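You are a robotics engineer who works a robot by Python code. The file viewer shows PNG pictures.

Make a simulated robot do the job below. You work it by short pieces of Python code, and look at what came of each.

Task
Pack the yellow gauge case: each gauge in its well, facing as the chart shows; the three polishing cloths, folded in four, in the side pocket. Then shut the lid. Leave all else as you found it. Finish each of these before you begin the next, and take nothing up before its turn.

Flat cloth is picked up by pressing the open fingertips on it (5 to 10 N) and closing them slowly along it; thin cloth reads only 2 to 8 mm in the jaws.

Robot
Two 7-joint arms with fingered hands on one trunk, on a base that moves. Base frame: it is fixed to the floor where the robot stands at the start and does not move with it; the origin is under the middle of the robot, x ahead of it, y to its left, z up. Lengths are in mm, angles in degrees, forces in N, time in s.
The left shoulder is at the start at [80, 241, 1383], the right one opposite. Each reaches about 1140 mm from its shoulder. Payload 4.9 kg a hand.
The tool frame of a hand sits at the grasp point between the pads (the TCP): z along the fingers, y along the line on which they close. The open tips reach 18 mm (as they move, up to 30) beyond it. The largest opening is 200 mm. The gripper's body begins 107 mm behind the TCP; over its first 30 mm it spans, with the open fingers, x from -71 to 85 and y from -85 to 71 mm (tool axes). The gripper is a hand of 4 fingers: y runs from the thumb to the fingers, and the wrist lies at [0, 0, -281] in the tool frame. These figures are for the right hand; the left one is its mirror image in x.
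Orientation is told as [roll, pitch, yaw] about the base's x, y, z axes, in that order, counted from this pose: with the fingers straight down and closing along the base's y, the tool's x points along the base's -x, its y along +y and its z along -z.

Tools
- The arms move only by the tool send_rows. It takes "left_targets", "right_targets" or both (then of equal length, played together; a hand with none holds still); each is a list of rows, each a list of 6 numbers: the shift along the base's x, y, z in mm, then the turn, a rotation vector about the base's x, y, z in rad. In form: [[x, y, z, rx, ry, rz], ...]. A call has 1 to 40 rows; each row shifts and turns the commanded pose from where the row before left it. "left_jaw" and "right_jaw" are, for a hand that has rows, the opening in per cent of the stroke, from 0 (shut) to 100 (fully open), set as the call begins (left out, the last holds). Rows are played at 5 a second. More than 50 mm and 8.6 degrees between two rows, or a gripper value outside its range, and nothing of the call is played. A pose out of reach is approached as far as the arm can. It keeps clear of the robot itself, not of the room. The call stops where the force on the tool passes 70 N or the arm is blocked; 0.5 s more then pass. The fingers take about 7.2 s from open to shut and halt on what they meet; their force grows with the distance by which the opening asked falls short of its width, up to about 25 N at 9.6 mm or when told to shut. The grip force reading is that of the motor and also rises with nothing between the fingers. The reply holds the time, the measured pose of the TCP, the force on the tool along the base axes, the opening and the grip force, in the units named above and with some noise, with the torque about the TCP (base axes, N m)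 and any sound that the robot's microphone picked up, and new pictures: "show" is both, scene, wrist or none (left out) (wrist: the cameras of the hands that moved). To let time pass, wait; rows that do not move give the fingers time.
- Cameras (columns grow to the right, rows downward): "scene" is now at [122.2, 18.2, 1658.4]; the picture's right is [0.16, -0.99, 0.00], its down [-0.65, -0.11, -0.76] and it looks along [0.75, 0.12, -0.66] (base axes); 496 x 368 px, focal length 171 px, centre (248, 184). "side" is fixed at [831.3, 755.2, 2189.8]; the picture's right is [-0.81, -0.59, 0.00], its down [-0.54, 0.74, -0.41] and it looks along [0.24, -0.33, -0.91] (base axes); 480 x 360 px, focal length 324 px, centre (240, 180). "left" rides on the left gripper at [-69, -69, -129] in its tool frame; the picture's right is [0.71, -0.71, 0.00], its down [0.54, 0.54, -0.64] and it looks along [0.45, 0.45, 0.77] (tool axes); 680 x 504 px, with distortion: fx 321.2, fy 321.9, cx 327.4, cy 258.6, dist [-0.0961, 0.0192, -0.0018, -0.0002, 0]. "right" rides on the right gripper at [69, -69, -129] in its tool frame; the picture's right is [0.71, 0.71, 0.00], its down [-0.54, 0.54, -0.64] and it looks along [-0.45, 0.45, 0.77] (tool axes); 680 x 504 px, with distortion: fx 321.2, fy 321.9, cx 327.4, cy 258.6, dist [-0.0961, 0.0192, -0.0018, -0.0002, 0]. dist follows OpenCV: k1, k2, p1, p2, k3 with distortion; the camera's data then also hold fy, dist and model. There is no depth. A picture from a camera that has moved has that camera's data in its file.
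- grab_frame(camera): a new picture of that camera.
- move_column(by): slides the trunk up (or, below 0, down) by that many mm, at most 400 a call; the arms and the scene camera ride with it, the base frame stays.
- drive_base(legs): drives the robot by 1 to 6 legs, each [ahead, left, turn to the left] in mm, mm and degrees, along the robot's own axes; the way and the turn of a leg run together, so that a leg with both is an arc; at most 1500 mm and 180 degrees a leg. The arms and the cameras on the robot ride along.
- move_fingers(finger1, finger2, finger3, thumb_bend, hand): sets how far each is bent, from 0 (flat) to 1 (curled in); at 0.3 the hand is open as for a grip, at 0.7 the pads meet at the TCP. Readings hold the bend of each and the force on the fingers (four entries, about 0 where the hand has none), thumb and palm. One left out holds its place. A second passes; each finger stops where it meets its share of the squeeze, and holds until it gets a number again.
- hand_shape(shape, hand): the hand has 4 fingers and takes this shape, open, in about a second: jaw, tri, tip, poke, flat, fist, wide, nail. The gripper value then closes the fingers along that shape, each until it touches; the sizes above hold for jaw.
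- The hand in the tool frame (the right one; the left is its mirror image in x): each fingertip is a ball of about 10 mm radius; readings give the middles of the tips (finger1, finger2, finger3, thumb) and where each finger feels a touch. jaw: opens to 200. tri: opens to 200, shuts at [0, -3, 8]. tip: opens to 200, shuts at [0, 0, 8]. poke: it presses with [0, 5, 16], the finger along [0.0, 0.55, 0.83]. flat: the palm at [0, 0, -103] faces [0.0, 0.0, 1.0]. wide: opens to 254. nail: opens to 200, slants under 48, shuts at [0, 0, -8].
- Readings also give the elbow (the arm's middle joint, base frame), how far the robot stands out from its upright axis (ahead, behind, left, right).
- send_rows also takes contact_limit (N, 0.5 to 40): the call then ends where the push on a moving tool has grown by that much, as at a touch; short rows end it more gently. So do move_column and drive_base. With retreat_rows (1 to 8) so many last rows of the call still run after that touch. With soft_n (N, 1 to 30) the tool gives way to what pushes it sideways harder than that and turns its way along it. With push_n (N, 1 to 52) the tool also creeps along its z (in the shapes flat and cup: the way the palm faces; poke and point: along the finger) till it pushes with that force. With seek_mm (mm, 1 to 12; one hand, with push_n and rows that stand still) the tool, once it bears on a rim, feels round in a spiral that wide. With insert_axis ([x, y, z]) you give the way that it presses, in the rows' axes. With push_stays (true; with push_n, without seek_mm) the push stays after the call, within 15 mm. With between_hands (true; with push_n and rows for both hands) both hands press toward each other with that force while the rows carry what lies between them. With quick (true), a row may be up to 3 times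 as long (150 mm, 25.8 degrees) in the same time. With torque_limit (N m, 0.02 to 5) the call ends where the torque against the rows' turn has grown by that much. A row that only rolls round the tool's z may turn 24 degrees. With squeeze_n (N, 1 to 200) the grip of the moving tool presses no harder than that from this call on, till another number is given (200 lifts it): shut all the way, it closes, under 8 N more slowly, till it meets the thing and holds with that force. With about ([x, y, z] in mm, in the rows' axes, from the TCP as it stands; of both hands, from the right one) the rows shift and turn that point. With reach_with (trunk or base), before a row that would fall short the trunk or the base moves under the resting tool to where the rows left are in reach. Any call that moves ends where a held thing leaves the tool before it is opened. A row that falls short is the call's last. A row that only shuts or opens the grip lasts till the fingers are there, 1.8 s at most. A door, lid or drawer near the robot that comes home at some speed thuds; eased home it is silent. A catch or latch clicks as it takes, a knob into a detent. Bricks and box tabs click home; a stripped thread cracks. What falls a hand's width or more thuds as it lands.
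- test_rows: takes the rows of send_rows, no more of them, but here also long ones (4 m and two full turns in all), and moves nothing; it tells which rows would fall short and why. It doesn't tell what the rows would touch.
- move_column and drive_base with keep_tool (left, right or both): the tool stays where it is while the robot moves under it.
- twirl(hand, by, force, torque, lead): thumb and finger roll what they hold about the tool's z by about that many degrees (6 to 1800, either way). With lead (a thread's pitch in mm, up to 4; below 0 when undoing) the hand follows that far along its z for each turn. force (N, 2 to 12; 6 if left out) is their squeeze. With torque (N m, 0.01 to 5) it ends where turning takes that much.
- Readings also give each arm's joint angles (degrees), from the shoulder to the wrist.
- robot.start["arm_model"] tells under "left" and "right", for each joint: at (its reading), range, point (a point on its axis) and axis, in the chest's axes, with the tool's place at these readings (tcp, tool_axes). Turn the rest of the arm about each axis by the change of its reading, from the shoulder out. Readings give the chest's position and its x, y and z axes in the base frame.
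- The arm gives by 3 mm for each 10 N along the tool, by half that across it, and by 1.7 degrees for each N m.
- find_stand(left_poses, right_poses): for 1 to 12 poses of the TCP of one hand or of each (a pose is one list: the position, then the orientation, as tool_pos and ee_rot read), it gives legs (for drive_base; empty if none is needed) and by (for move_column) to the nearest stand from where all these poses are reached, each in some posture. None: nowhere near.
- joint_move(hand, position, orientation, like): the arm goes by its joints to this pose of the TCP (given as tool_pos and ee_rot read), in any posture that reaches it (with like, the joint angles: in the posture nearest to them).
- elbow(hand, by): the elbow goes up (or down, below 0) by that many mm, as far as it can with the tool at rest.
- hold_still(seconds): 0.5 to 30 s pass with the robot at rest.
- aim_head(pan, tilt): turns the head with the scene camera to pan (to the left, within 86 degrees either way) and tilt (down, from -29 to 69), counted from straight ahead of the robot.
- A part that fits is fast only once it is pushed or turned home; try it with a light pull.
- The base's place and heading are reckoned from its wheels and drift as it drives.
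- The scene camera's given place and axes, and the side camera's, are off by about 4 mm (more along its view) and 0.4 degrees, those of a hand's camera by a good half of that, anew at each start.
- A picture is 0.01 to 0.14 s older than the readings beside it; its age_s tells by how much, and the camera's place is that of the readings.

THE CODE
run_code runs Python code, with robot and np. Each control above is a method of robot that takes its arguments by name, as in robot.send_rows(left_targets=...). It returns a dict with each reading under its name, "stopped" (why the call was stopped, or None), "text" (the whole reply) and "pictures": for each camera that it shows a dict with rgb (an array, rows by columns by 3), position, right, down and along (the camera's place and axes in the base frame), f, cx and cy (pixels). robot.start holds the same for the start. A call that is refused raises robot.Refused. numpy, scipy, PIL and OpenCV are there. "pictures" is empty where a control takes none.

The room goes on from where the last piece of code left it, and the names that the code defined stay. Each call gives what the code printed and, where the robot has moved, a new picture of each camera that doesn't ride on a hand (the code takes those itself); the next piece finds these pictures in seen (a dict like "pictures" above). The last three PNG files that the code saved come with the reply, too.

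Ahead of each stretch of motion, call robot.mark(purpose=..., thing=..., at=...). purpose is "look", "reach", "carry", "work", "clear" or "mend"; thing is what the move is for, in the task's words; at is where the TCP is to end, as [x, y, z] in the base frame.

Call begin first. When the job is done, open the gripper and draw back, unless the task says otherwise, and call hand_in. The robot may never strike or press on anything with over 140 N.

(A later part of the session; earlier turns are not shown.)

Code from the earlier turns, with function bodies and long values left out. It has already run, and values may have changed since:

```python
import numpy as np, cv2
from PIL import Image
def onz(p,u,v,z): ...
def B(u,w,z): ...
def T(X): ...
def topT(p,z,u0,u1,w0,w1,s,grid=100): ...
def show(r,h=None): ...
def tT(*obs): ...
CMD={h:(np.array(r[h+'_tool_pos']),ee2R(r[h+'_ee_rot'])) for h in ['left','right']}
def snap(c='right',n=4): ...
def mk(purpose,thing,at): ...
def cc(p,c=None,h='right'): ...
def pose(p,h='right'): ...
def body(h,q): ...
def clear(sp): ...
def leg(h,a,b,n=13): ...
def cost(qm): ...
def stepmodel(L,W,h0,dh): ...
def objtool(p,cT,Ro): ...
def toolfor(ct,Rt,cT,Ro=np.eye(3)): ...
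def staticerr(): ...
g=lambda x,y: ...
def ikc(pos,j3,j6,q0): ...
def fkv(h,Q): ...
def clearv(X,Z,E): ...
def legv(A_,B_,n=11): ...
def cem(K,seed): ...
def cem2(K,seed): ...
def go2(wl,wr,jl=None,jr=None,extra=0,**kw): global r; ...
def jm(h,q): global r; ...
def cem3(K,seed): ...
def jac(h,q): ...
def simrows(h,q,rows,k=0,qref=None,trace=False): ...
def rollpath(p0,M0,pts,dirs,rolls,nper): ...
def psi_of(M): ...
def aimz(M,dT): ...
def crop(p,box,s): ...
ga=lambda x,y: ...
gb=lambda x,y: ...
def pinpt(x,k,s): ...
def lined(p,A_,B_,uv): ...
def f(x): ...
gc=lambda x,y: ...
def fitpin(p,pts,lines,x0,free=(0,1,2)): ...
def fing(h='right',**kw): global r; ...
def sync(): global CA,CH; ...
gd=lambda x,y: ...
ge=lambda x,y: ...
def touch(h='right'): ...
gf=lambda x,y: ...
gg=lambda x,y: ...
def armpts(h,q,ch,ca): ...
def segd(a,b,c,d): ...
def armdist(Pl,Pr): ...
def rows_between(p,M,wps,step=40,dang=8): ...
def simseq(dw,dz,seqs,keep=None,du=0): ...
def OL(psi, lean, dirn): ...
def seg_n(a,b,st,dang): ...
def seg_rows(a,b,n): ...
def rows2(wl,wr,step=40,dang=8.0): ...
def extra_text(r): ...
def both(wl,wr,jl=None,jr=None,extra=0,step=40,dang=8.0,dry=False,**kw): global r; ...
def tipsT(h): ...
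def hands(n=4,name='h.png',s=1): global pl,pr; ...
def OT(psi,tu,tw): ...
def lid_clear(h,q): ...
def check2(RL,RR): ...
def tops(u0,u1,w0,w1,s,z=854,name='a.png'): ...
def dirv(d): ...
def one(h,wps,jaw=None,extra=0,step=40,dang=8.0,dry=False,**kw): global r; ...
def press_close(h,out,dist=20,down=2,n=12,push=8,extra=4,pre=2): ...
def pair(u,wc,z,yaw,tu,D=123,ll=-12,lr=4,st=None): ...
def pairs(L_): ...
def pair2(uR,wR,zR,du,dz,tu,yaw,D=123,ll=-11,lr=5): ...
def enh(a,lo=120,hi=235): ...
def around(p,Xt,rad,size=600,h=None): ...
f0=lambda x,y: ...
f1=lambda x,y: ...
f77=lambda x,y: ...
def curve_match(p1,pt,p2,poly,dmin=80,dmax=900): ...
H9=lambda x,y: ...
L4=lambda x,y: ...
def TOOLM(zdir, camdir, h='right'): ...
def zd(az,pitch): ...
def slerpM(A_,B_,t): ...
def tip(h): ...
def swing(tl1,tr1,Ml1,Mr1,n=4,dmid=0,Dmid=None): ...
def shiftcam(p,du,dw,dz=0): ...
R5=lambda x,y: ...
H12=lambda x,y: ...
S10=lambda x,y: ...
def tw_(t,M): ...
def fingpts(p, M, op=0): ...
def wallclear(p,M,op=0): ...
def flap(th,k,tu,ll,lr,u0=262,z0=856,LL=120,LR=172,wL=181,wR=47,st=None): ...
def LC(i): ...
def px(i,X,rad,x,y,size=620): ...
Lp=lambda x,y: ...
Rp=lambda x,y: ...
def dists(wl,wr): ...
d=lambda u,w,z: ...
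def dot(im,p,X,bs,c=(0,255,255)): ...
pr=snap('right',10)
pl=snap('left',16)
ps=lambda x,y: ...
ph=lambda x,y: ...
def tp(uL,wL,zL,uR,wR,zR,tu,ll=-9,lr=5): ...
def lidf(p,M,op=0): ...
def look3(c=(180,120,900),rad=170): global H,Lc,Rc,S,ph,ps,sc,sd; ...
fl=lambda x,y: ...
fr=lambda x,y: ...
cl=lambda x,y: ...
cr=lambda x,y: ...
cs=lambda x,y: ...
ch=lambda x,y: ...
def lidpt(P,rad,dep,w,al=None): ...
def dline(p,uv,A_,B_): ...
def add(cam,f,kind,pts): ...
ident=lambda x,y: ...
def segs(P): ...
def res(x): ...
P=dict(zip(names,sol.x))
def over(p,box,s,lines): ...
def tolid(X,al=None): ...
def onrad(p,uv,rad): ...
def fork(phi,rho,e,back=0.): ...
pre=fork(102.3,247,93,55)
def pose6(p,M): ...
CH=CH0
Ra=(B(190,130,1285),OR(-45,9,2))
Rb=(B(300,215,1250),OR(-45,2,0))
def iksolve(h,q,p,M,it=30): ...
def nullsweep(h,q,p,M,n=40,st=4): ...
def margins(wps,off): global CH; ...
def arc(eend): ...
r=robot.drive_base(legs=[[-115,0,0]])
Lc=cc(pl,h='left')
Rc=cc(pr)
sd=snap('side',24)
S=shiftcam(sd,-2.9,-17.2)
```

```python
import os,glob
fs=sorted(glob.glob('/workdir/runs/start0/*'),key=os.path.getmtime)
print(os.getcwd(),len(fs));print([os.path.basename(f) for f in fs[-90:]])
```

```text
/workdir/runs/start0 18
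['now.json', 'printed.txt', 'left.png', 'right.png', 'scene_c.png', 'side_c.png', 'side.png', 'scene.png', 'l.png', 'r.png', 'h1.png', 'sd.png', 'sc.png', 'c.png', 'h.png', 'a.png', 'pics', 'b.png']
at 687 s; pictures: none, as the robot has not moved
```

View /workdir/runs/start0

```text
1.4G	/workdir/runs/start0
440K	/workdir/runs/start0/a.png
776K	/workdir/runs/start0/b.png
996K	/workdir/runs/start0/c.png
664K	/workdir/runs/start0/h.png
744K	/workdir/runs/start0/h1.png
564K	/workdir/runs/start0/l.png
980K	/workdir/runs/start0/left.png
4.0K	/workdir/runs/start0/now.json
1016M	/workdir/runs/start0/pics
4.0K	/workdir/runs/start0/pics/000_left.json
404K	/workdir/runs/start0/pics/000_left.png
4.0K	/workdir/runs/start0/pics/000_right.json
476K	/workdir/runs/start0/pics/000_right.png
4.0K	/workdir/runs/start0/pics/000_scene.json
332K	/workdir/runs/start0/pics/000_scene.png
4.0K	/workdir/runs/start0/pics/000_side.json
284K	/workdir/runs/start0/pics/000_side.png
4.0K	/workdir/runs/start0/pics/001_scene.json
332K	/workdir/runs/start0/pics/001_scene.png
4.0K	/workdir/runs/start0/pics/001_side.json
284K	/workdir/runs/start0/pics/001_side.png
4.0K	/workdir/runs/start0/pics/002_scene.json
332K	/workdir/runs/start0/pics/002_scene.png
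4.0K	/workdir/runs/start0/pics/003_side.json
284K	/workdir/runs/start0/pics/003_side.png
4.0K	/workdir/runs/start0/pics/004_left.json
412K	/workdir/runs/start0/pics/004_left.png
4.0K	/workdir/runs/start0/pics/005_right.json
476K	/workdir/runs/start0/pics/005_right.png
4.0K	/workdir/runs/start0/pics/006_side.json
284K	/workdir/runs/start0/pics/006_side.png
4.0K	/workdir/runs/start0/pics/007_side.json
284K	/workdir/runs/start0/pics/007_side.png
4.0K	/workdir/runs/start0/pics/008_side.json
284K	/workdir/runs/start0/pics/008_side.png
4.0K	/workdir/runs/start0/pics/009_side.json
284K	/workdir/runs/start0/pics/009_side.png
4.0K	/workdir/runs/start0/pics/010_side.json
284K	/workdir/runs/start0/pics/010_side.png
4.0K	/workdir/runs/start0/pics/011_side.json
284K	/workdir/runs/start0/pics/011_side.png
4.0K	/workdir/runs/start0/pics/012_side.json
284K	/workdir/runs/start0/pics/012_side.png
4.0K	/workdir/runs/start0/pics/013_side.json
284K	/workdir/runs/start0/pics/013_side.png
4.0K	/workdir/runs/start0/pics/014_side.json
284K	/workdir/runs/start0/pics/014_side.png
4.0K	/workdir/runs/start0/pics/015_side.json
284K	/workdir/runs/start0/pics/015_side.png
4.0K	/workdir/runs/start0/pics/016_scene.json
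332K	/workdir/runs/start0/pics/016_scene.png
4.0K	/workdir/runs/start0/pics/017_scene.json
332K	/workdir/runs/start0/pics/017_scene.png
4.0K	/workdir/runs/start0/pics/018_scene.json
332K	/workdir/runs/start0/pics/018_scene.png
4.0K	/workdir/runs/start0/pics/019_scene.json
332K	/workdir/runs/start0/pics/019_scene.png
4.0K	/workdir/runs/start0/pics/020_scene.json
332K	/workdir/runs/start0/pics/020_scene.png
4.0K	/workdir/runs/start0/pics/021_scene.json
332K	/workdir/runs/start0/pics/021_scene.png
4.0K	/workdir/runs/start0/pics/022_scene.json
332K	/workdir/runs/start0/pics/022_scene.png
4.0K	/workdir/runs/start0/pics/023_scene.json
332K	/workdir/runs/start0/pics/023_scene.png
4.0K	/workdir/runs/start0/pics/024_scene.json
332K	/workdir/runs/start0/pics/024_scene.png
4.0K	/workdir/runs/start0/pics/025_scene.json
332K	/workdir/runs/start0/pics/025_scene.png
4.0K	/workdir/runs/start0/pics/026_left.json
408K	/workdir/runs/start0/pics/026_left.png
4.0K	/workdir/runs/start0/pics/027_left.json
412K	/workdir/runs/start0/pics/027_left.png
4.0K	/workdir/runs/start0/pics/028_left.json
408K	/workdir/runs/start0/pics/028_left.png
4.0K	/workdir/runs/start0/pics/029_left.json
404K	/workdir/runs/start0/pics/029_left.png
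4.0K	/workdir/runs/start0/pics/030_right.json
476K	/workdir/runs/start0/pics/030_right.png
4.0K	/workdir/runs/start0/pics/031_right.json
480K	/workdir/runs/start0/pics/031_right.png
4.0K	/workdir/runs/start0/pics/032_right.json
480K	/workdir/runs/start0/pics/032_right.png
4.0K	/workdir/runs/start0/pics/033_right.json
476K	/workdir/runs/start0/pics/033_right.png
4.0K	/workdir/runs/start0/pics/034_scene.json
336K	/workdir/runs/start0/pics/034_scene.png
4.0K	/workdir/runs/start0/pics/035_side.json
276K	/workdir/runs/start0/pics/035_side.png
4.0K	/workdir/runs/start0/pics/036_side.json
276K	/workdir/runs/start0/pics/036_side.png
4.0K	/workdir/runs/start0/pics/037_side.json
276K	/workdir/runs/start0/pics/037_side.png
4.0K	/workdir/runs/start0/pics/038_side.json
276K	/workdir/runs/start0/pics/038_side.png
4.0K	/workdir/runs/start0/pics/039_side.json
276K	/workdir/runs/start0/pics/039_side.png
4.0K	/workdir/runs/start0/pics/040_side.json
276K	/workdir/runs/start0/pics/040_side.png
4.0K	/workdir/runs/start0/pics/041_scene.json
336K	/workdir/runs/start0/pics/041_scene.png
4.0K	/workdir/runs/start0/pics/042_scene.json
336K	/workdir/runs/start0/pics/042_scene.png
4.0K	/workdir/runs/start0/pics/043_scene.json
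336K	/workdir/runs/start0/pics/043_scene.png
4.0K	/workdir/runs/start0/pics/044_scene.json
336K	/workdir/runs/start0/pics/044_scene.png
4.0K	/workdir/runs/start0/pics/045_scene.json
336K	/workdir/runs/start0/pics/045_scene.png
4.0K	/workdir/runs/start0/pics/046_scene.json
336K	/workdir/runs/start0/pics/046_scene.png
4.0K	/workdir/runs/start0/pics/047_left.json
404K	/workdir/runs/start0/pics/047_left.png
4.0K	/workdir/runs/start0/pics/048_left.json
400K	/workdir/runs/start0/pics/048_left.png
4.0K	/workdir/runs/start0/pics/049_left.json
392K	/workdir/runs/start0/pics/049_left.png
4.0K	/workdir/runs/start0/pics/050_left.json
392K	/workdir/runs/start0/pics/050_left.png
4.0K	/workdir/runs/start0/pics/051_right.json
480K	/workdir/runs/start0/pics/051_right.png
4.0K	/workdir/runs/start0/pics/052_right.json
480K	/workdir/runs/start0/pics/052_right.png
4.0K	/workdir/runs/start0/pics/053_right.json
480K	/workdir/runs/start0/pics/053_right.png
4.0K	/workdir/runs/start0/pics/054_right.json
476K	/workdir/runs/start0/pics/054_right.png
4.0K	/workdir/runs/start0/pics/055_scene.json
336K	/workdir/runs/start0/pics/055_scene.png
4.0K	/workdir/runs/start0/pics/055_side.json
276K	/workdir/runs/start0/pics/055_side.png
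4.0K	/workdir/runs/start0/pics/057_scene.json
336K	/workdir/runs/start0/pics/057_scene.png
4.0K	/workdir/runs/start0/pics/057_side.json
276K	/workdir/runs/start0/pics/057_side.png
4.0K	/workdir/runs/start0/pics/059_scene.json
336K	/workdir/runs/start0/pics/059_scene.png
4.0K	/workdir/runs/start0/pics/059_side.json
276K	/workdir/runs/start0/pics/059_side.png
4.0K	/workdir/runs/start0/pics/061_right.json
460K	/workdir/runs/start0/pics/061_right.png
4.0K	/workdir/runs/start0/pics/062_right.json
464K	/workdir/runs/start0/pics/062_right.png
4.0K	/workdir/runs/start0/pics/063_right.json
468K	/workdir/runs/start0/pics/063_right.png
4.0K	/workdir/runs/start0/pics/064_right.json
464K	/workdir/runs/start0/pics/064_right.png
4.0K	/workdir/runs/start0/pics/065_scene.json
336K	/workdir/runs/start0/pics/065_scene.png
4.0K	/workdir/runs/start0/pics/065_side.json
276K	/workdir/runs/start0/pics/065_side.png
4.0K	/workdir/runs/start0/pics/067_right.json
448K	/workdir/runs/start0/pics/067_right.png
4.0K	/workdir/runs/start0/pics/068_right.json
452K	/workdir/runs/start0/pics/068_right.png
4.0K	/workdir/runs/start0/pics/069_right.json
452K	/workdir/runs/start0/pics/069_right.png
4.0K	/workdir/runs/start0/pics/070_right.json
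448K	/workdir/runs/start0/pics/070_right.png
4.0K	/workdir/runs/start0/pics/071_scene.json
336K	/workdir/runs/start0/pics/071_scene.png
4.0K	/workdir/runs/start0/pics/071_side.json
276K	/workdir/runs/start0/pics/071_side.png
4.0K	/workdir/runs/start0/pics/073_right.json
452K	/workdir/runs/start0/pics/073_right.png
4.0K	/workdir/runs/start0/pics/074_right.json
448K	/workdir/runs/start0/pics/074_right.png
4.0K	/workdir/runs/start0/pics/075_right.json
448K	/workdir/runs/start0/pics/075_right.png
4.0K	/workdir/runs/start0/pics/076_right.json
448K	/workdir/runs/start0/pics/076_right.png
4.0K	/workdir/runs/start0/pics/077_scene.json
336K	/workdir/runs/start0/pics/077_scene.png
4.0K	/workdir/runs/start0/pics/077_side.json
276K	/workdir/runs/start0/pics/077_side.png
4.0K	/workdir/runs/start0/pics/079_right.json
476K	/workdir/runs/start0/pics/079_right.png
4.0K	/workdir/runs/start0/pics/080_right.json
472K	/workdir/runs/start0/pics/080_right.png
< truncated lines 181-5453 >
388K	/workdir/runs/start0/pics/912_left.png
4.0K	/workdir/runs/start0/pics/913_left.json
388K	/workdir/runs/start0/pics/913_left.png
4.0K	/workdir/runs/start0/pics/914_right.json
480K	/workdir/runs/start0/pics/914_right.png
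4.0K	/workdir/runs/start0/pics/915_right.json
472K	/workdir/runs/start0/pics/915_right.png
4.0K	/workdir/runs/start0/pics/916_right.json
476K	/workdir/runs/start0/pics/916_right.png
4.0K	/workdir/runs/start0/pics/917_right.json
476K	/workdir/runs/start0/pics/917_right.png
4.0K	/workdir/runs/start0/pics/918_side.json
276K	/workdir/runs/start0/pics/918_side.png
4.0K	/workdir/runs/start0/pics/919_side.json
276K	/workdir/runs/start0/pics/919_side.png
4.0K	/workdir/runs/start0/pics/920_side.json
276K	/workdir/runs/start0/pics/920_side.png
4.0K	/workdir/runs/start0/pics/921_side.json
276K	/workdir/runs/start0/pics/921_side.png
4.0K	/workdir/runs/start0/pics/922_side.json
276K	/workdir/runs/start0/pics/922_side.png
4.0K	/workdir/runs/start0/pics/923_side.json
276K	/workdir/runs/start0/pics/923_side.png
4.0K	/workdir/runs/start0/pics/924_side.json
276K	/workdir/runs/start0/pics/924_side.png
4.0K	/workdir/runs/start0/pics/925_side.json
276K	/workdir/runs/start0/pics/925_side.png
4.0K	/workdir/runs/start0/pics/926_scene.json
332K	/workdir/runs/start0/pics/926_scene.png
4.0K	/workdir/runs/start0/pics/926_side.json
276K	/workdir/runs/start0/pics/926_side.png
4.0K	/workdir/runs/start0/pics/929_left.json
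388K	/workdir/runs/start0/pics/929_left.png
4.0K	/workdir/runs/start0/pics/930_left.json
384K	/workdir/runs/start0/pics/930_left.png
4.0K	/workdir/runs/start0/pics/931_left.json
388K	/workdir/runs/start0/pics/931_left.png
4.0K	/workdir/runs/start0/pics/932_left.json
388K	/workdir/runs/start0/pics/932_left.png
4.0K	/workdir/runs/start0/pics/933_right.json
472K	/workdir/runs/start0/pics/933_right.png
4.0K	/workdir/runs/start0/pics/934_right.json
476K	/workdir/runs/start0/pics/934_right.png
4.0K	/workdir/runs/start0/pics/935_right.json
476K	/workdir/runs/start0/pics/935_right.png
4.0K	/workdir/runs/start0/pics/936_right.json
476K	/workdir/runs/start0/pics/936_right.png
4.0K	/workdir/runs/start0/pics/937_side.json
276K	/workdir/runs/start0/pics/937_side.png
4.0K	/workdir/runs/start0/pics/938_side.json
276K	/workdir/runs/start0/pics/938_side.png
4.0K	/workdir/runs/start0/pics/939_side.json
276K	/workdir/runs/start0/pics/939_side.png
4.0K	/workdir/runs/start0/pics/940_side.json
276K	/workdir/runs/start0/pics/940_side.png
4.0K	/workdir/runs/start0/pics/941_side.json
276K	/workdir/runs/start0/pics/941_side.png
4.0K	/workdir/runs/start0/pics/942_side.json
276K	/workdir/runs/start0/pics/942_side.png
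4.0K	/workdir/runs/start0/pics/943_side.json
276K	/workdir/runs/start0/pics/943_side.png
4.0K	/workdir/runs/start0/pics/944_side.json
276K	/workdir/runs/start0/pics/944_side.png
4.0K	/workdir/runs/start0/pics/945_scene.json
332K	/workdir/runs/start0/pics/945_scene.png
4.0K	/workdir/runs/start0/pics/945_side.json
276K	/workdir/runs/start0/pics/945_side.png
4.0K	/workdir/runs/start0/pics/946_scene.json
332K	/workdir/runs/start0/pics/946_scene.png
4.0K	/workdir/runs/start0/pics/947_scene.json
332K	/workdir/runs/start0/pics/947_scene.png
4.0K	/workdir/runs/start0/pics/948_scene.json
332K	/workdir/runs/start0/pics/948_scene.png
4.0K	/workdir/runs/start0/pics/949_scene.json
332K	/workdir/runs/start0/pics/949_scene.png
4.0K	/workdir/runs/start0/pics/950_scene.json
332K	/workdir/runs/start0/pics/950_scene.png
4.0K	/workdir/runs/start0/pics/951_scene.json
332K	/workdir/runs/start0/pics/951_scene.png
4.0K	/workdir/runs/start0/pics/952_scene.json
332K	/workdir/runs/start0/pics/952_scene.png
4.0K	/workdir/runs/start0/pics/953_scene.json
332K	/workdir/runs/start0/pics/953_scene.png
4.0K	/workdir/runs/start0/pics/956_left.json
400K	/workdir/runs/start0/pics/956_left.png
4.0K	/workdir/runs/start0/pics/957_left.json
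400K	/workdir/runs/start0/pics/957_left.png
4.0K	/workdir/runs/start0/pics/958_left.json
400K	/workdir/runs/start0/pics/958_left.png
4.0K	/workdir/runs/start0/pics/959_left.json
400K	/workdir/runs/start0/pics/959_left.png
4.0K	/workdir/runs/start0/pics/960_right.json
476K	/workdir/runs/start0/pics/960_right.png
4.0K	/workdir/runs/start0/pics/961_right.json
480K	/workdir/runs/start0/pics/961_right.png
4.0K	/workdir/runs/start0/pics/962_right.json
476K	/workdir/runs/start0/pics/962_right.png
4.0K	/workdir/runs/start0/pics/963_right.json
476K	/workdir/runs/start0/pics/963_right.png
4.0K	/workdir/runs/start0/pics/964_scene.json
332K	/workdir/runs/start0/pics/964_scene.png
4.0K	/workdir/runs/start0/pics/965_scene.json
332K	/workdir/runs/start0/pics/965_scene.png
4.0K	/workdir/runs/start0/pics/966_scene.json
332K	/workdir/runs/start0/pics/966_scene.png
4.0K	/workdir/runs/start0/pics/967_scene.json
332K	/workdir/runs/start0/pics/967_scene.png
4.0K	/workdir/runs/start0/pics/968_scene.json
332K	/workdir/runs/start0/pics/968_scene.png
4.0K	/workdir/runs/start0/pics/969_scene.json
332K	/workdir/runs/start0/pics/969_scene.png
4.0K	/workdir/runs/start0/pics/970_scene.json
332K	/workdir/runs/start0/pics/970_scene.png
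4.0K	/workdir/runs/start0/pics/971_scene.json
332K	/workdir/runs/start0/pics/971_scene.png
4.0K	/workdir/runs/start0/pics/972_scene.json
332K	/workdir/runs/start0/pics/972_scene.png
4.0K	/workdir/runs/start0/pics/972_side.json
276K	/workdir/runs/start0/pics/972_side.png
4.0K	/workdir/runs/start0/pics/974_left.json
388K	/workdir/runs/start0/pics/974_left.png
4.0K	/workdir/runs/start0/pics/975_left.json
388K	/workdir/runs/start0/pics/975_left.png
4.0K	/workdir/runs/start0/pics/976_left.json
388K	/workdir/runs/start0/pics/976_left.png
4.0K	/workdir/runs/start0/pics/977_left.json
392K	/workdir/runs/start0/pics/977_left.png
4.0K	/workdir/runs/start0/pics/978_right.json
460K	/workdir/runs/start0/pics/978_right.png
4.0K	/workdir/runs/start0/pics/979_right.json
464K	/workdir/runs/start0/pics/979_right.png
4.0K	/workdir/runs/start0/pics/980_right.json
464K	/workdir/runs/start0/pics/980_right.png
4.0K	/workdir/runs/start0/pics/981_right.json
464K	/workdir/runs/start0/pics/981_right.png
4.0K	/workdir/runs/start0/pics/982_side.json
272K	/workdir/runs/start0/pics/982_side.png
4.0K	/workdir/runs/start0/pics/983_side.json
272K	/workdir/runs/start0/pics/983_side.png
4.0K	/workdir/runs/start0/pics/984_side.json
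272K	/workdir/runs/start0/pics/984_side.png
4.0K	/workdir/runs/start0/pics/985_side.json
272K	/workdir/runs/start0/pics/985_side.png
4.0K	/workdir/runs/start0/pics/986_side.json
272K	/workdir/runs/start0/pics/986_side.png
4.0K	/workdir/runs/start0/pics/987_side.json
272K	/workdir/runs/start0/pics/987_side.png
4.0K	/workdir/runs/start0/pics/988_side.json
272K	/workdir/runs/start0/pics/988_side.png
4.0K	/workdir/runs/start0/pics/989_side.json
272K	/workdir/runs/start0/pics/989_side.png
4.0K	/workdir/runs/start0/pics/990_scene.json
332K	/workdir/runs/start0/pics/990_scene.png
4.0K	/workdir/runs/start0/pics/990_side.json
272K	/workdir/runs/start0/pics/990_side.png
4.0K	/workdir/runs/start0/pics/992_left.json
400K	/workdir/runs/start0/pics/992_left.png
4.0K	/workdir/runs/start0/pics/993_left.json
404K	/workdir/runs/start0/pics/993_left.png
4.0K	/workdir/runs/start0/pics/994_left.json
400K	/workdir/runs/start0/pics/994_left.png
4.0K	/workdir/runs/start0/pics/995_left.json
400K	/workdir/runs/start0/pics/995_left.png
4.0K	/workdir/runs/start0/pics/996_left.json
400K	/workdir/runs/start0/pics/996_left.png
4.0K	/workdir/runs/start0/pics/997_left.json
400K	/workdir/runs/start0/pics/997_left.png
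4.0K	/workdir/runs/start0/pics/998_right.json
472K	/workdir/runs/start0/pics/998_right.png
4.0K	/workdir/runs/start0/pics/999_right.json
476K	/workdir/runs/start0/pics/999_right.png
0	/workdir/runs/start0/printed.txt
800K	/workdir/runs/start0/r.png
1.3M	/workdir/runs/start0/right.png
1.5M	/workdir/runs/start0/sc.png
280K	/workdir/runs/start0/scene.png
1.4M	/workdir/runs/start0/scene_c.png
1.2M	/workdir/runs/start0/sd.png
704K	/workdir/runs/start0/side.png
980K	/workdir/runs/start0/side_c.png
```

```python
fs=sorted(glob.glob('pics/*_left.png'),key=lambda f:int(os.path.basename(f).split('_')[0]))
ids=[int(os.path.basename(f).split('_')[0]) for f in fs]
groups=[];
for i,f in zip(ids,fs):
    if groups and i-groups[-1][-1][0]==1:groups[-1].append((i,f))
    else:groups.append([(i,f)])
print([(g[0][0],len(g)) for g in groups[-12:]])
def gav(g): return {'rgb':np.mean([np.array(Image.open(f).convert('RGB'),float) for i,f in g],0).astype(np.uint8)}
G=[gav(g) for g in groups[-10:]]
gam=lambda a:(255*(a/255.)**0.7).astype(np.uint8)
Image.fromarray(gam(np.vstack([np.hstack([crop(G[1],(250,0,410,160),4),crop(G[2],(250,0,410,160),4)]),np.hstack([crop(G[3],(260,120,420,280),4),crop(G[5],(260,120,420,280),4)])]))).save('a.png')
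```

```text
[(2553, 4), (2561, 5), (2584, 4), (2595, 4), (2619, 4), (2643, 4), (2683, 4), (2721, 4), (2745, 4), (2782, 8), (2857, 6), (2870, 16)]
at 687 s; pictures: a.png
```

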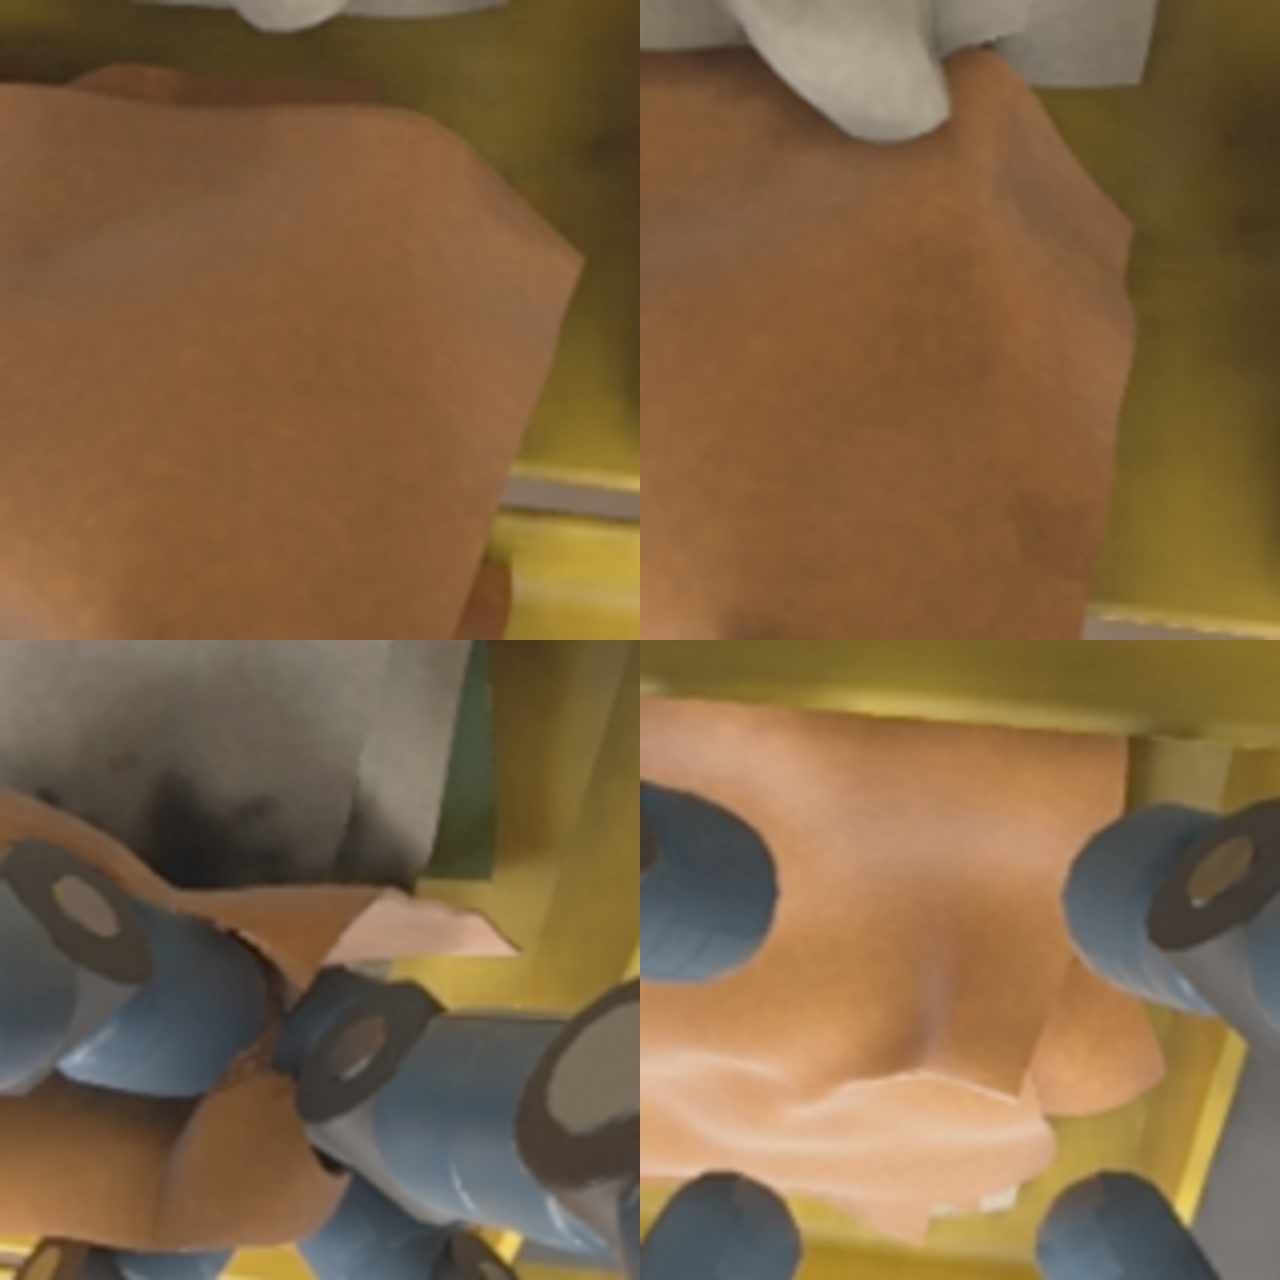

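```python
import json
def loadp(g,h):
    j=json.load(open(g[0][1].replace('.png','.json')));p=dict(j);p['rgb']=gav(g)['rgb']
    return p
def grp(h):
    fs=sorted(glob.glob(f'pics/*_{h}.png'),key=lambda f:int(os.path.basename(f).split('_')[0]));gs=[]
    for f in fs:
        i=int(os.path.basename(f).split('_')[0])
        if gs and i-gs[-1][-1][0]==1:gs[-1].append((i,f))
        else:gs.append([(i,f)])
    return gs
gl,gr=grp('left'),grp('right')
print(json.load(open(gl[-5][0][1].replace('.png','.json')))); print(pl.keys())
L678=cc(loadp(gl[-5],'left'),h='left');R678=cc(loadp(gr[-5],'right'));L682=cc(loadp(gl[-3],'left'),h='left');R682=cc(loadp(gr[-3],'right'))
print([T(np.array(p['position'])).round() for p in (L678,R678,L682,R682)])
print('D',tT((L678,390.7,227.0),(R682,464,119.5)),tT((L678,390.7,227.0),(Rc,405,118.5)))
print('B',tT((L678,329.7,270.5),(L682,*fl(495,667))),tT((Lc,70+643/5-.5,50+502/5-.5),(Rc,275+487/5-.5,50+532/5-.5)))
print('C',tT((Lc,70+660/5-.5,50+462/5-.5),(Rc,275+530/5-.5,50+487/5-.5)))
print('A',tT((L678,363.5,247),(Rc,275+575/5-.5,50+440/5-.5)))
Image.fromarray(gam(np.hstack([crop(L678,(290,150,440,300),5),crop(R682,(400,50,550,200),5)]))).save('a.png')
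```

```text
{'position': [509.3, 212.3, 1045.8], 'right': [0.2704, 0.9529, -0.1377], 'down': [0.5505, -0.0357, 0.8341], 'along': [0.7899, -0.3013, -0.5342], 'f': 321.2, 'cx': 327.4, 'cy': 258.6, 'fy': 321.9, 'dist': [-0.0961, 0.0192, -0.0018, -0.0002, 0], 'model': 'radial', 'age_s': 0.021}
dict_keys(['position', 'right', 'down', 'along', 'f', 'cx', 'cy', 'fy', 'dist', 'model', 'age_s', 'rgb', 'r'])
[array([ -47.,  202., 1046.]), array([ -50.,   32., 1052.]), array([ -27.,  503., 1202.]), array([ -38.,   38., 1212.])]
D (array([161.7, 225.9, 876.1]), [0.3, 0.3]) (array([165.8, 226.3, 872.5]), [0.0, 0.0])
B (array([247. , 173.3, 872.5]), [0.7, 0.7]) (array([248.5, 173.7, 871.4]), [0.4, 0.4])
C (array([227.4, 188.4, 872.4]), [0.2, 0.2])
A (array([212.1, 205.9, 863.2]), [0.2, 0.2])
at 687 s; pictures: a.png
```

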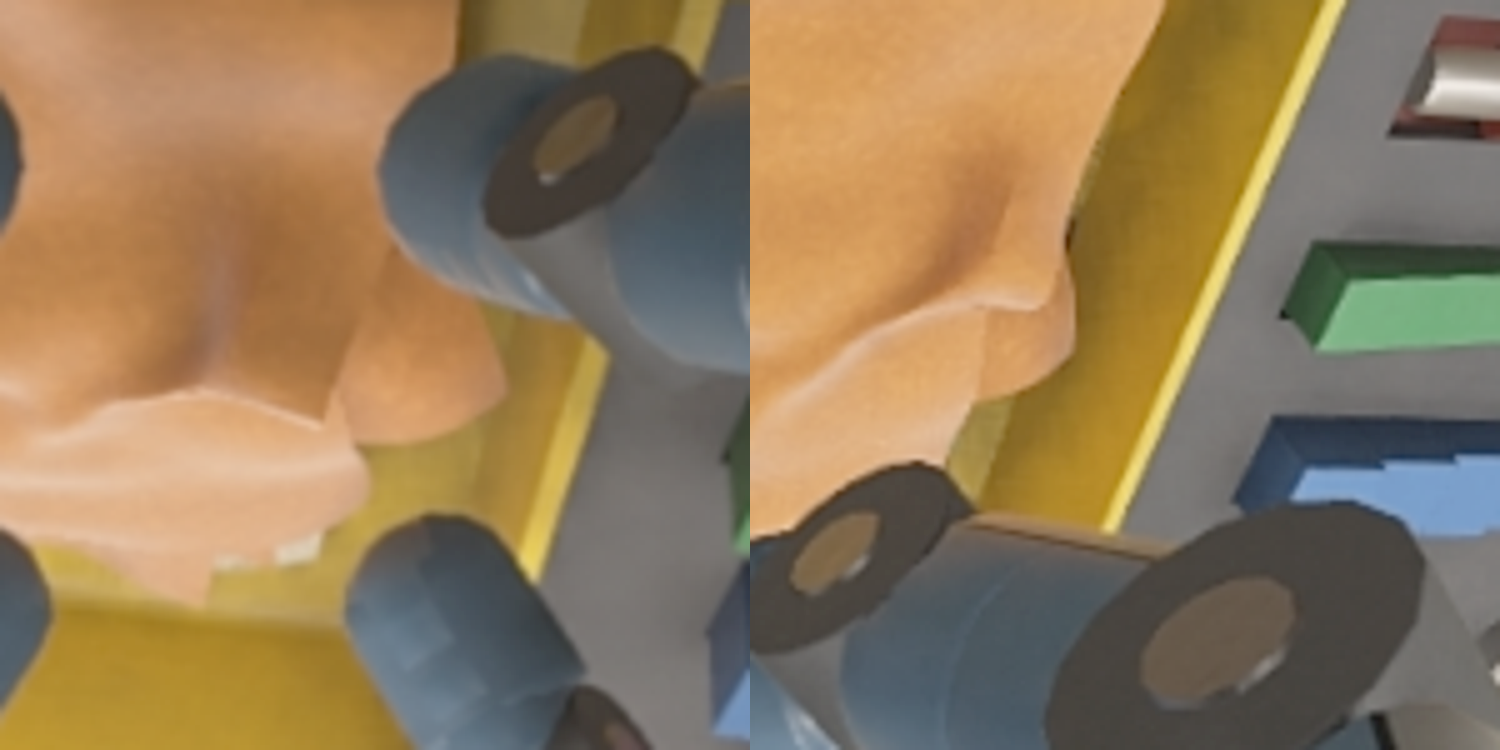

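```python
ims=[]
for g in gr[-130:]:
    im=np.array(Image.open(g[0][1]).convert('RGB').resize((136,101)));cv2.putText(im,str(g[0][0]),(2,98),0,0.45,(255,255,255),1);ims.append(im)
while len(ims)%13:ims.append(np.zeros_like(ims[0]))
Image.fromarray(np.vstack([np.hstack(ims[i:i+13]) for i in range(0,len(ims),13)])).save('a.png')
```

```text
at 687 s; pictures: a.png
```

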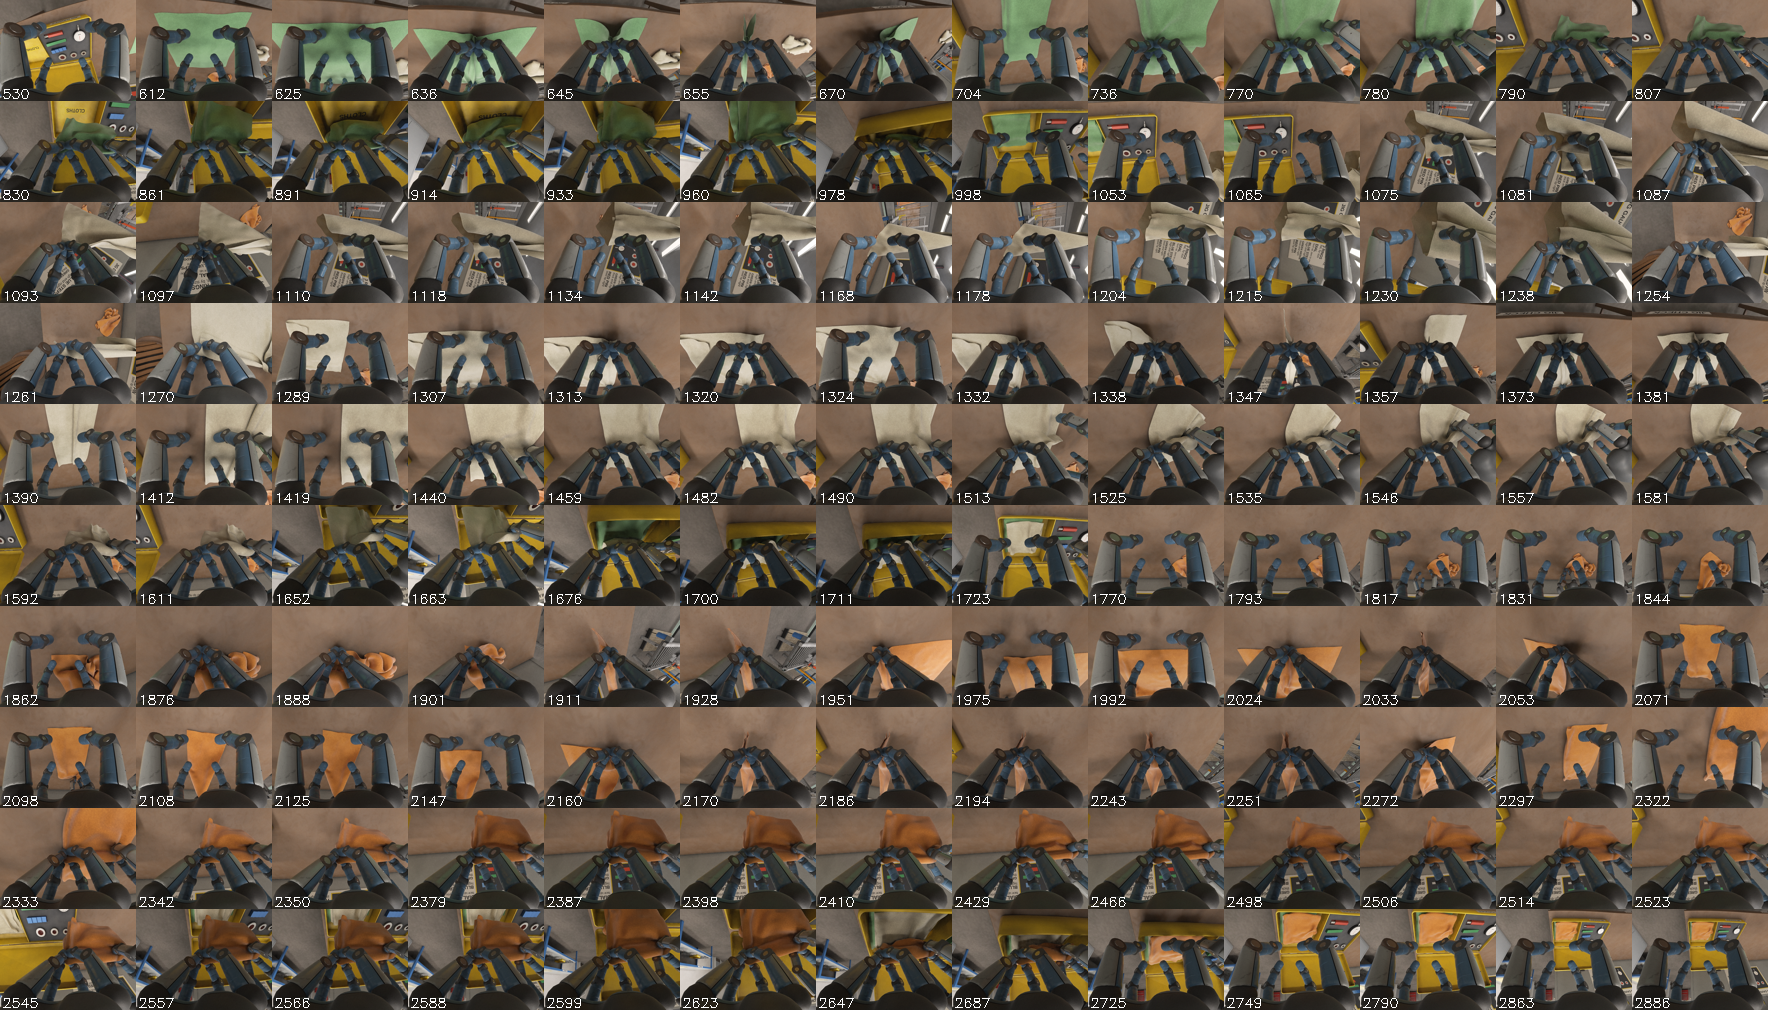

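```python
def near(gs,i): return min(gs,key=lambda g:abs(g[0][0]-i))
ims=[]
for i in (998,1723):
    a=cc(loadp(near(gl,i-4),'left'),h='left');b=cc(loadp(near(gr,i),'right'))
    ims.append(np.hstack([topT(a,868,30,290,0,260,3,50),topT(b,868,30,290,0,260,3,50)]))
Image.fromarray(gam(np.vstack(ims))).save('a.png')
```

```text
at 687 s; pictures: a.png
```

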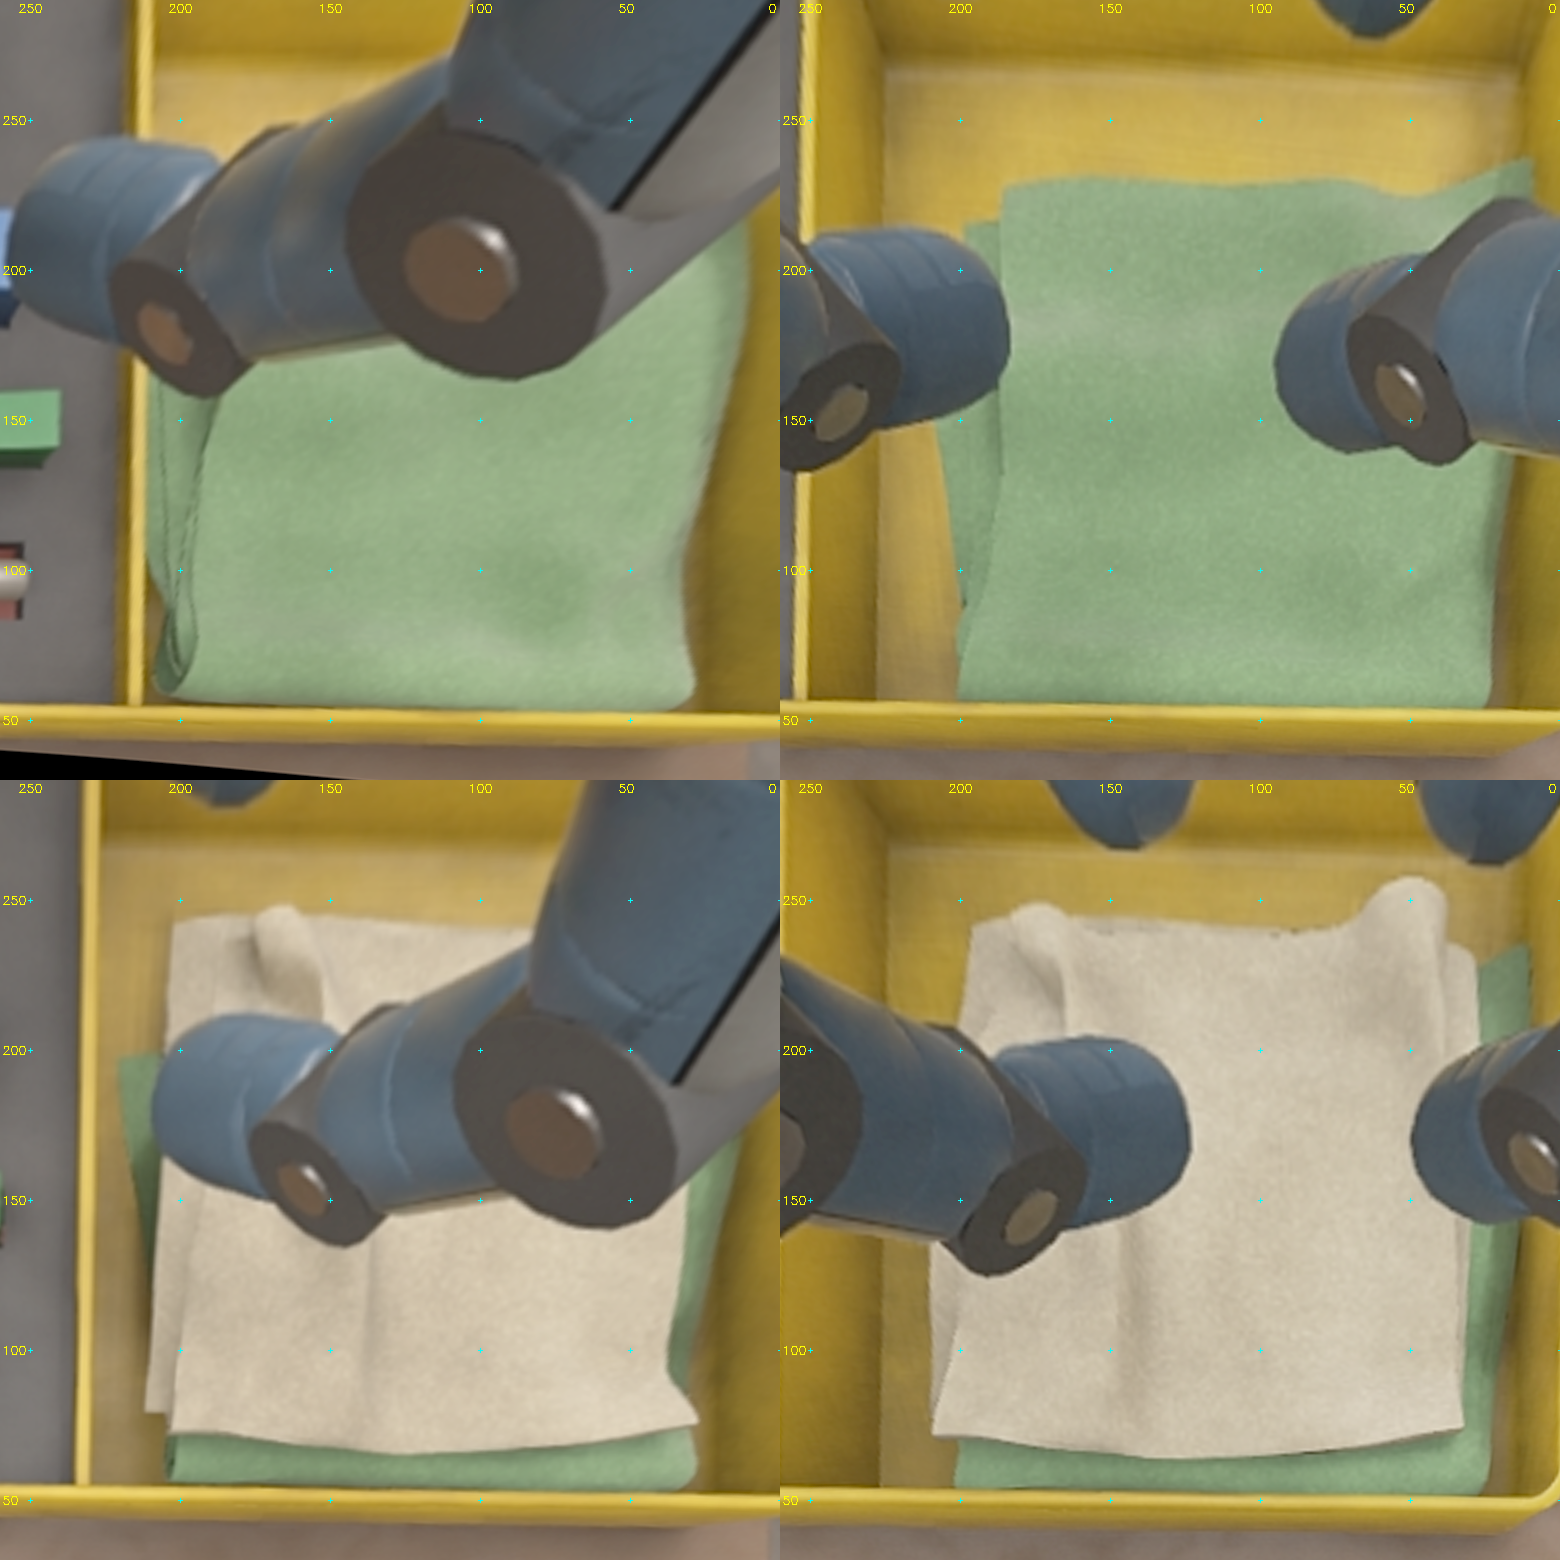

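```python
def tp2(p,z): return topT(p,z,90,270,150,260,4.5,0)
def gridim(p,z):
    im=gam(tp2(p,z)).copy()
    for w_ in range(160,260,10):
        x=int((260-w_)*4.5);cv2.line(im,(x,0),(x,12),(255,0,255),1);cv2.putText(im,str(w_),(x-12,24),0,0.4,(255,255,255),1)
        for u_ in range(100,270,10): cv2.circle(im,(x,int((270-u_)*4.5)),1,(0,255,255) if (u_%50 and w_%50) else (255,0,255),-1)
    for u_ in range(100,270,20):cv2.putText(im,str(u_),(2,int((270-u_)*4.5)+4),0,0.4,(255,255,255),1)
    return im
Image.fromarray(np.hstack([gridim(Rc,876),gridim(Lc,876),gridim(L678,876)])).save('a.png')
# partition top edges
print('top R',tT((Rc,275+(1572-800)/5-.5,50+76/5-.5),(Lc,70+582/5-.5,50+55/5-.5)))
for z in (913,916,919):print(z,T(onz(Rc,275+(1565-800)/5-.5,50+80/5-.5,z)).round(1),T(onz(Rc,275+(1452-800)/5-.5,50+525/5-.5,z)).round(1),'L',T(onz(Lc,70+576/5-.5,50+62/5-.5,z)).round(1),T(onz(Lc,70+708/5-.5,50+490/5-.5,z)).round(1))
print('floor line',T(onz(Rc,275+(1495-800)/5-.5,50+80/5-.5,853)).round(1),T(onz(Rc,275+(1405-800)/5-.5,50+520/5-.5,853)).round(1))
```

```text
top R (array([ 53.1, 232.8, 911.7]), [0.9, 0.9])
913 [ 52.9 230.3 913. ] [216.6 226.9 913. ] L [ 55.6 230.7 913. ] [210.7 227.9 913. ]
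916 [ 51.6 229.2 916. ] [214.4 225.8 916. ] L [ 54.3 232.3 916. ] [208.5 229.6 916. ]
919 [ 50.4 228.  919. ] [212.1 224.7 919. ] L [ 53.1 234.  919. ] [206.3 231.3 919. ]
floor line [ 78.1 228.6 853. ] [258.2 228.4 853. ]
at 687 s; pictures: a.png
```

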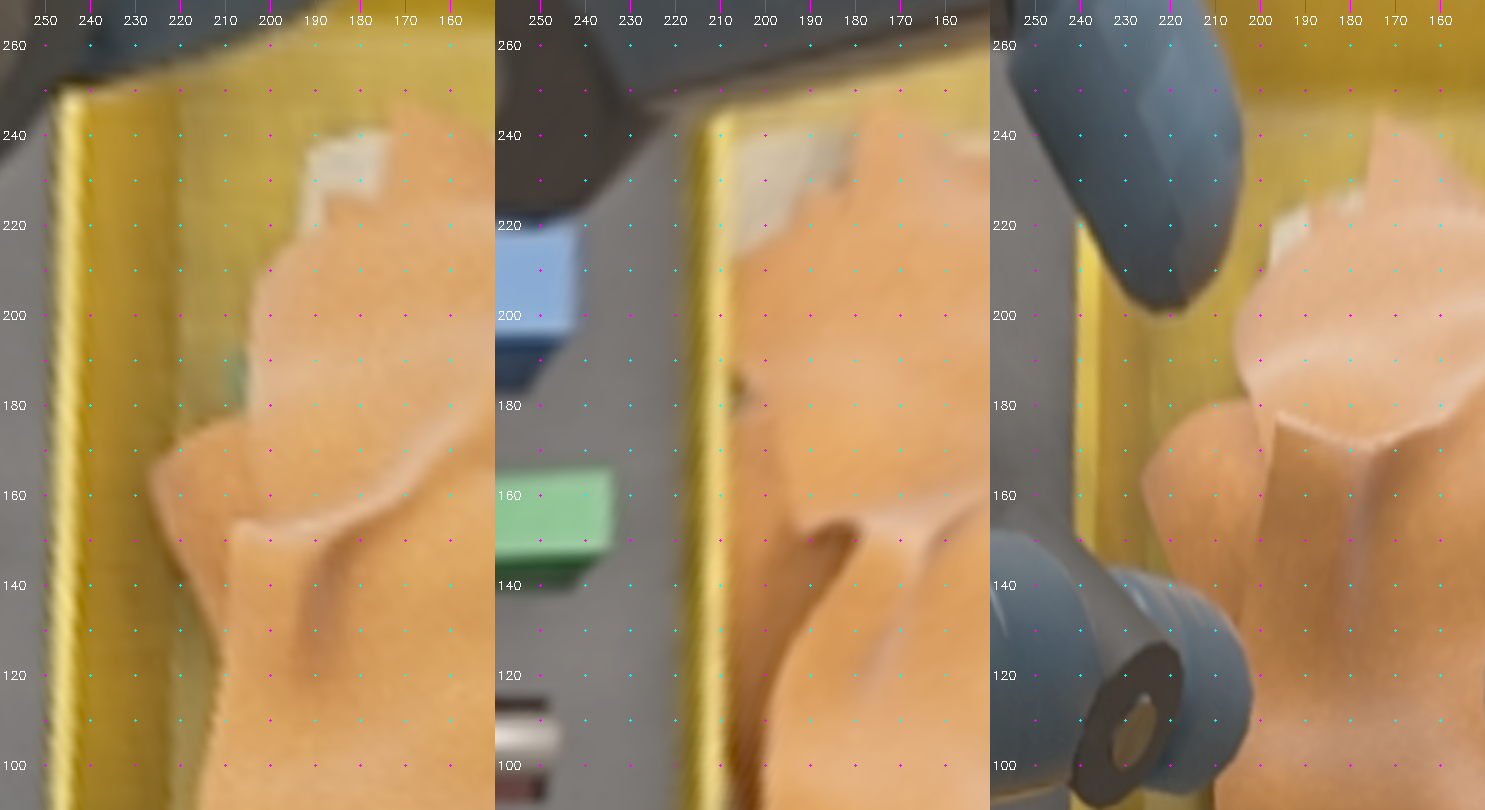

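```python
mk('reach','orange polishing cloth',B(155,212,880))
r=robot.hand_shape(shape='poke',hand='right');show(r,'right');sync()
print(r['right_fingertips'],r['right_bend'])
pr=snap('right',3);sc=snap('scene',6)
Image.fromarray(pr['rgb']).save('h.png');Image.fromarray(crop(sc,(396,190,496,300),7)).save('a.png')
```

```text
t 688.4 stopped None
right T [ -25.6   47.6 1311.5] rot [12.9, -7.2, -60.1] F [0.4, 0.1, -0.8] open 0.0 grip 0.1 q [101.5, 87.4, -88.0, 124.2, 87.2, -78.3, -23.1]
[[32.2, 0.1, -37.5], [0.1, 33.1, -35.1], [-32.8, -0.5, -37.1], [0.0, 1.2, 6.8]] [0.76, 0.75, 0.75, 0.83]
at 688 s; pictures: scene, side, h.png, a.png
```

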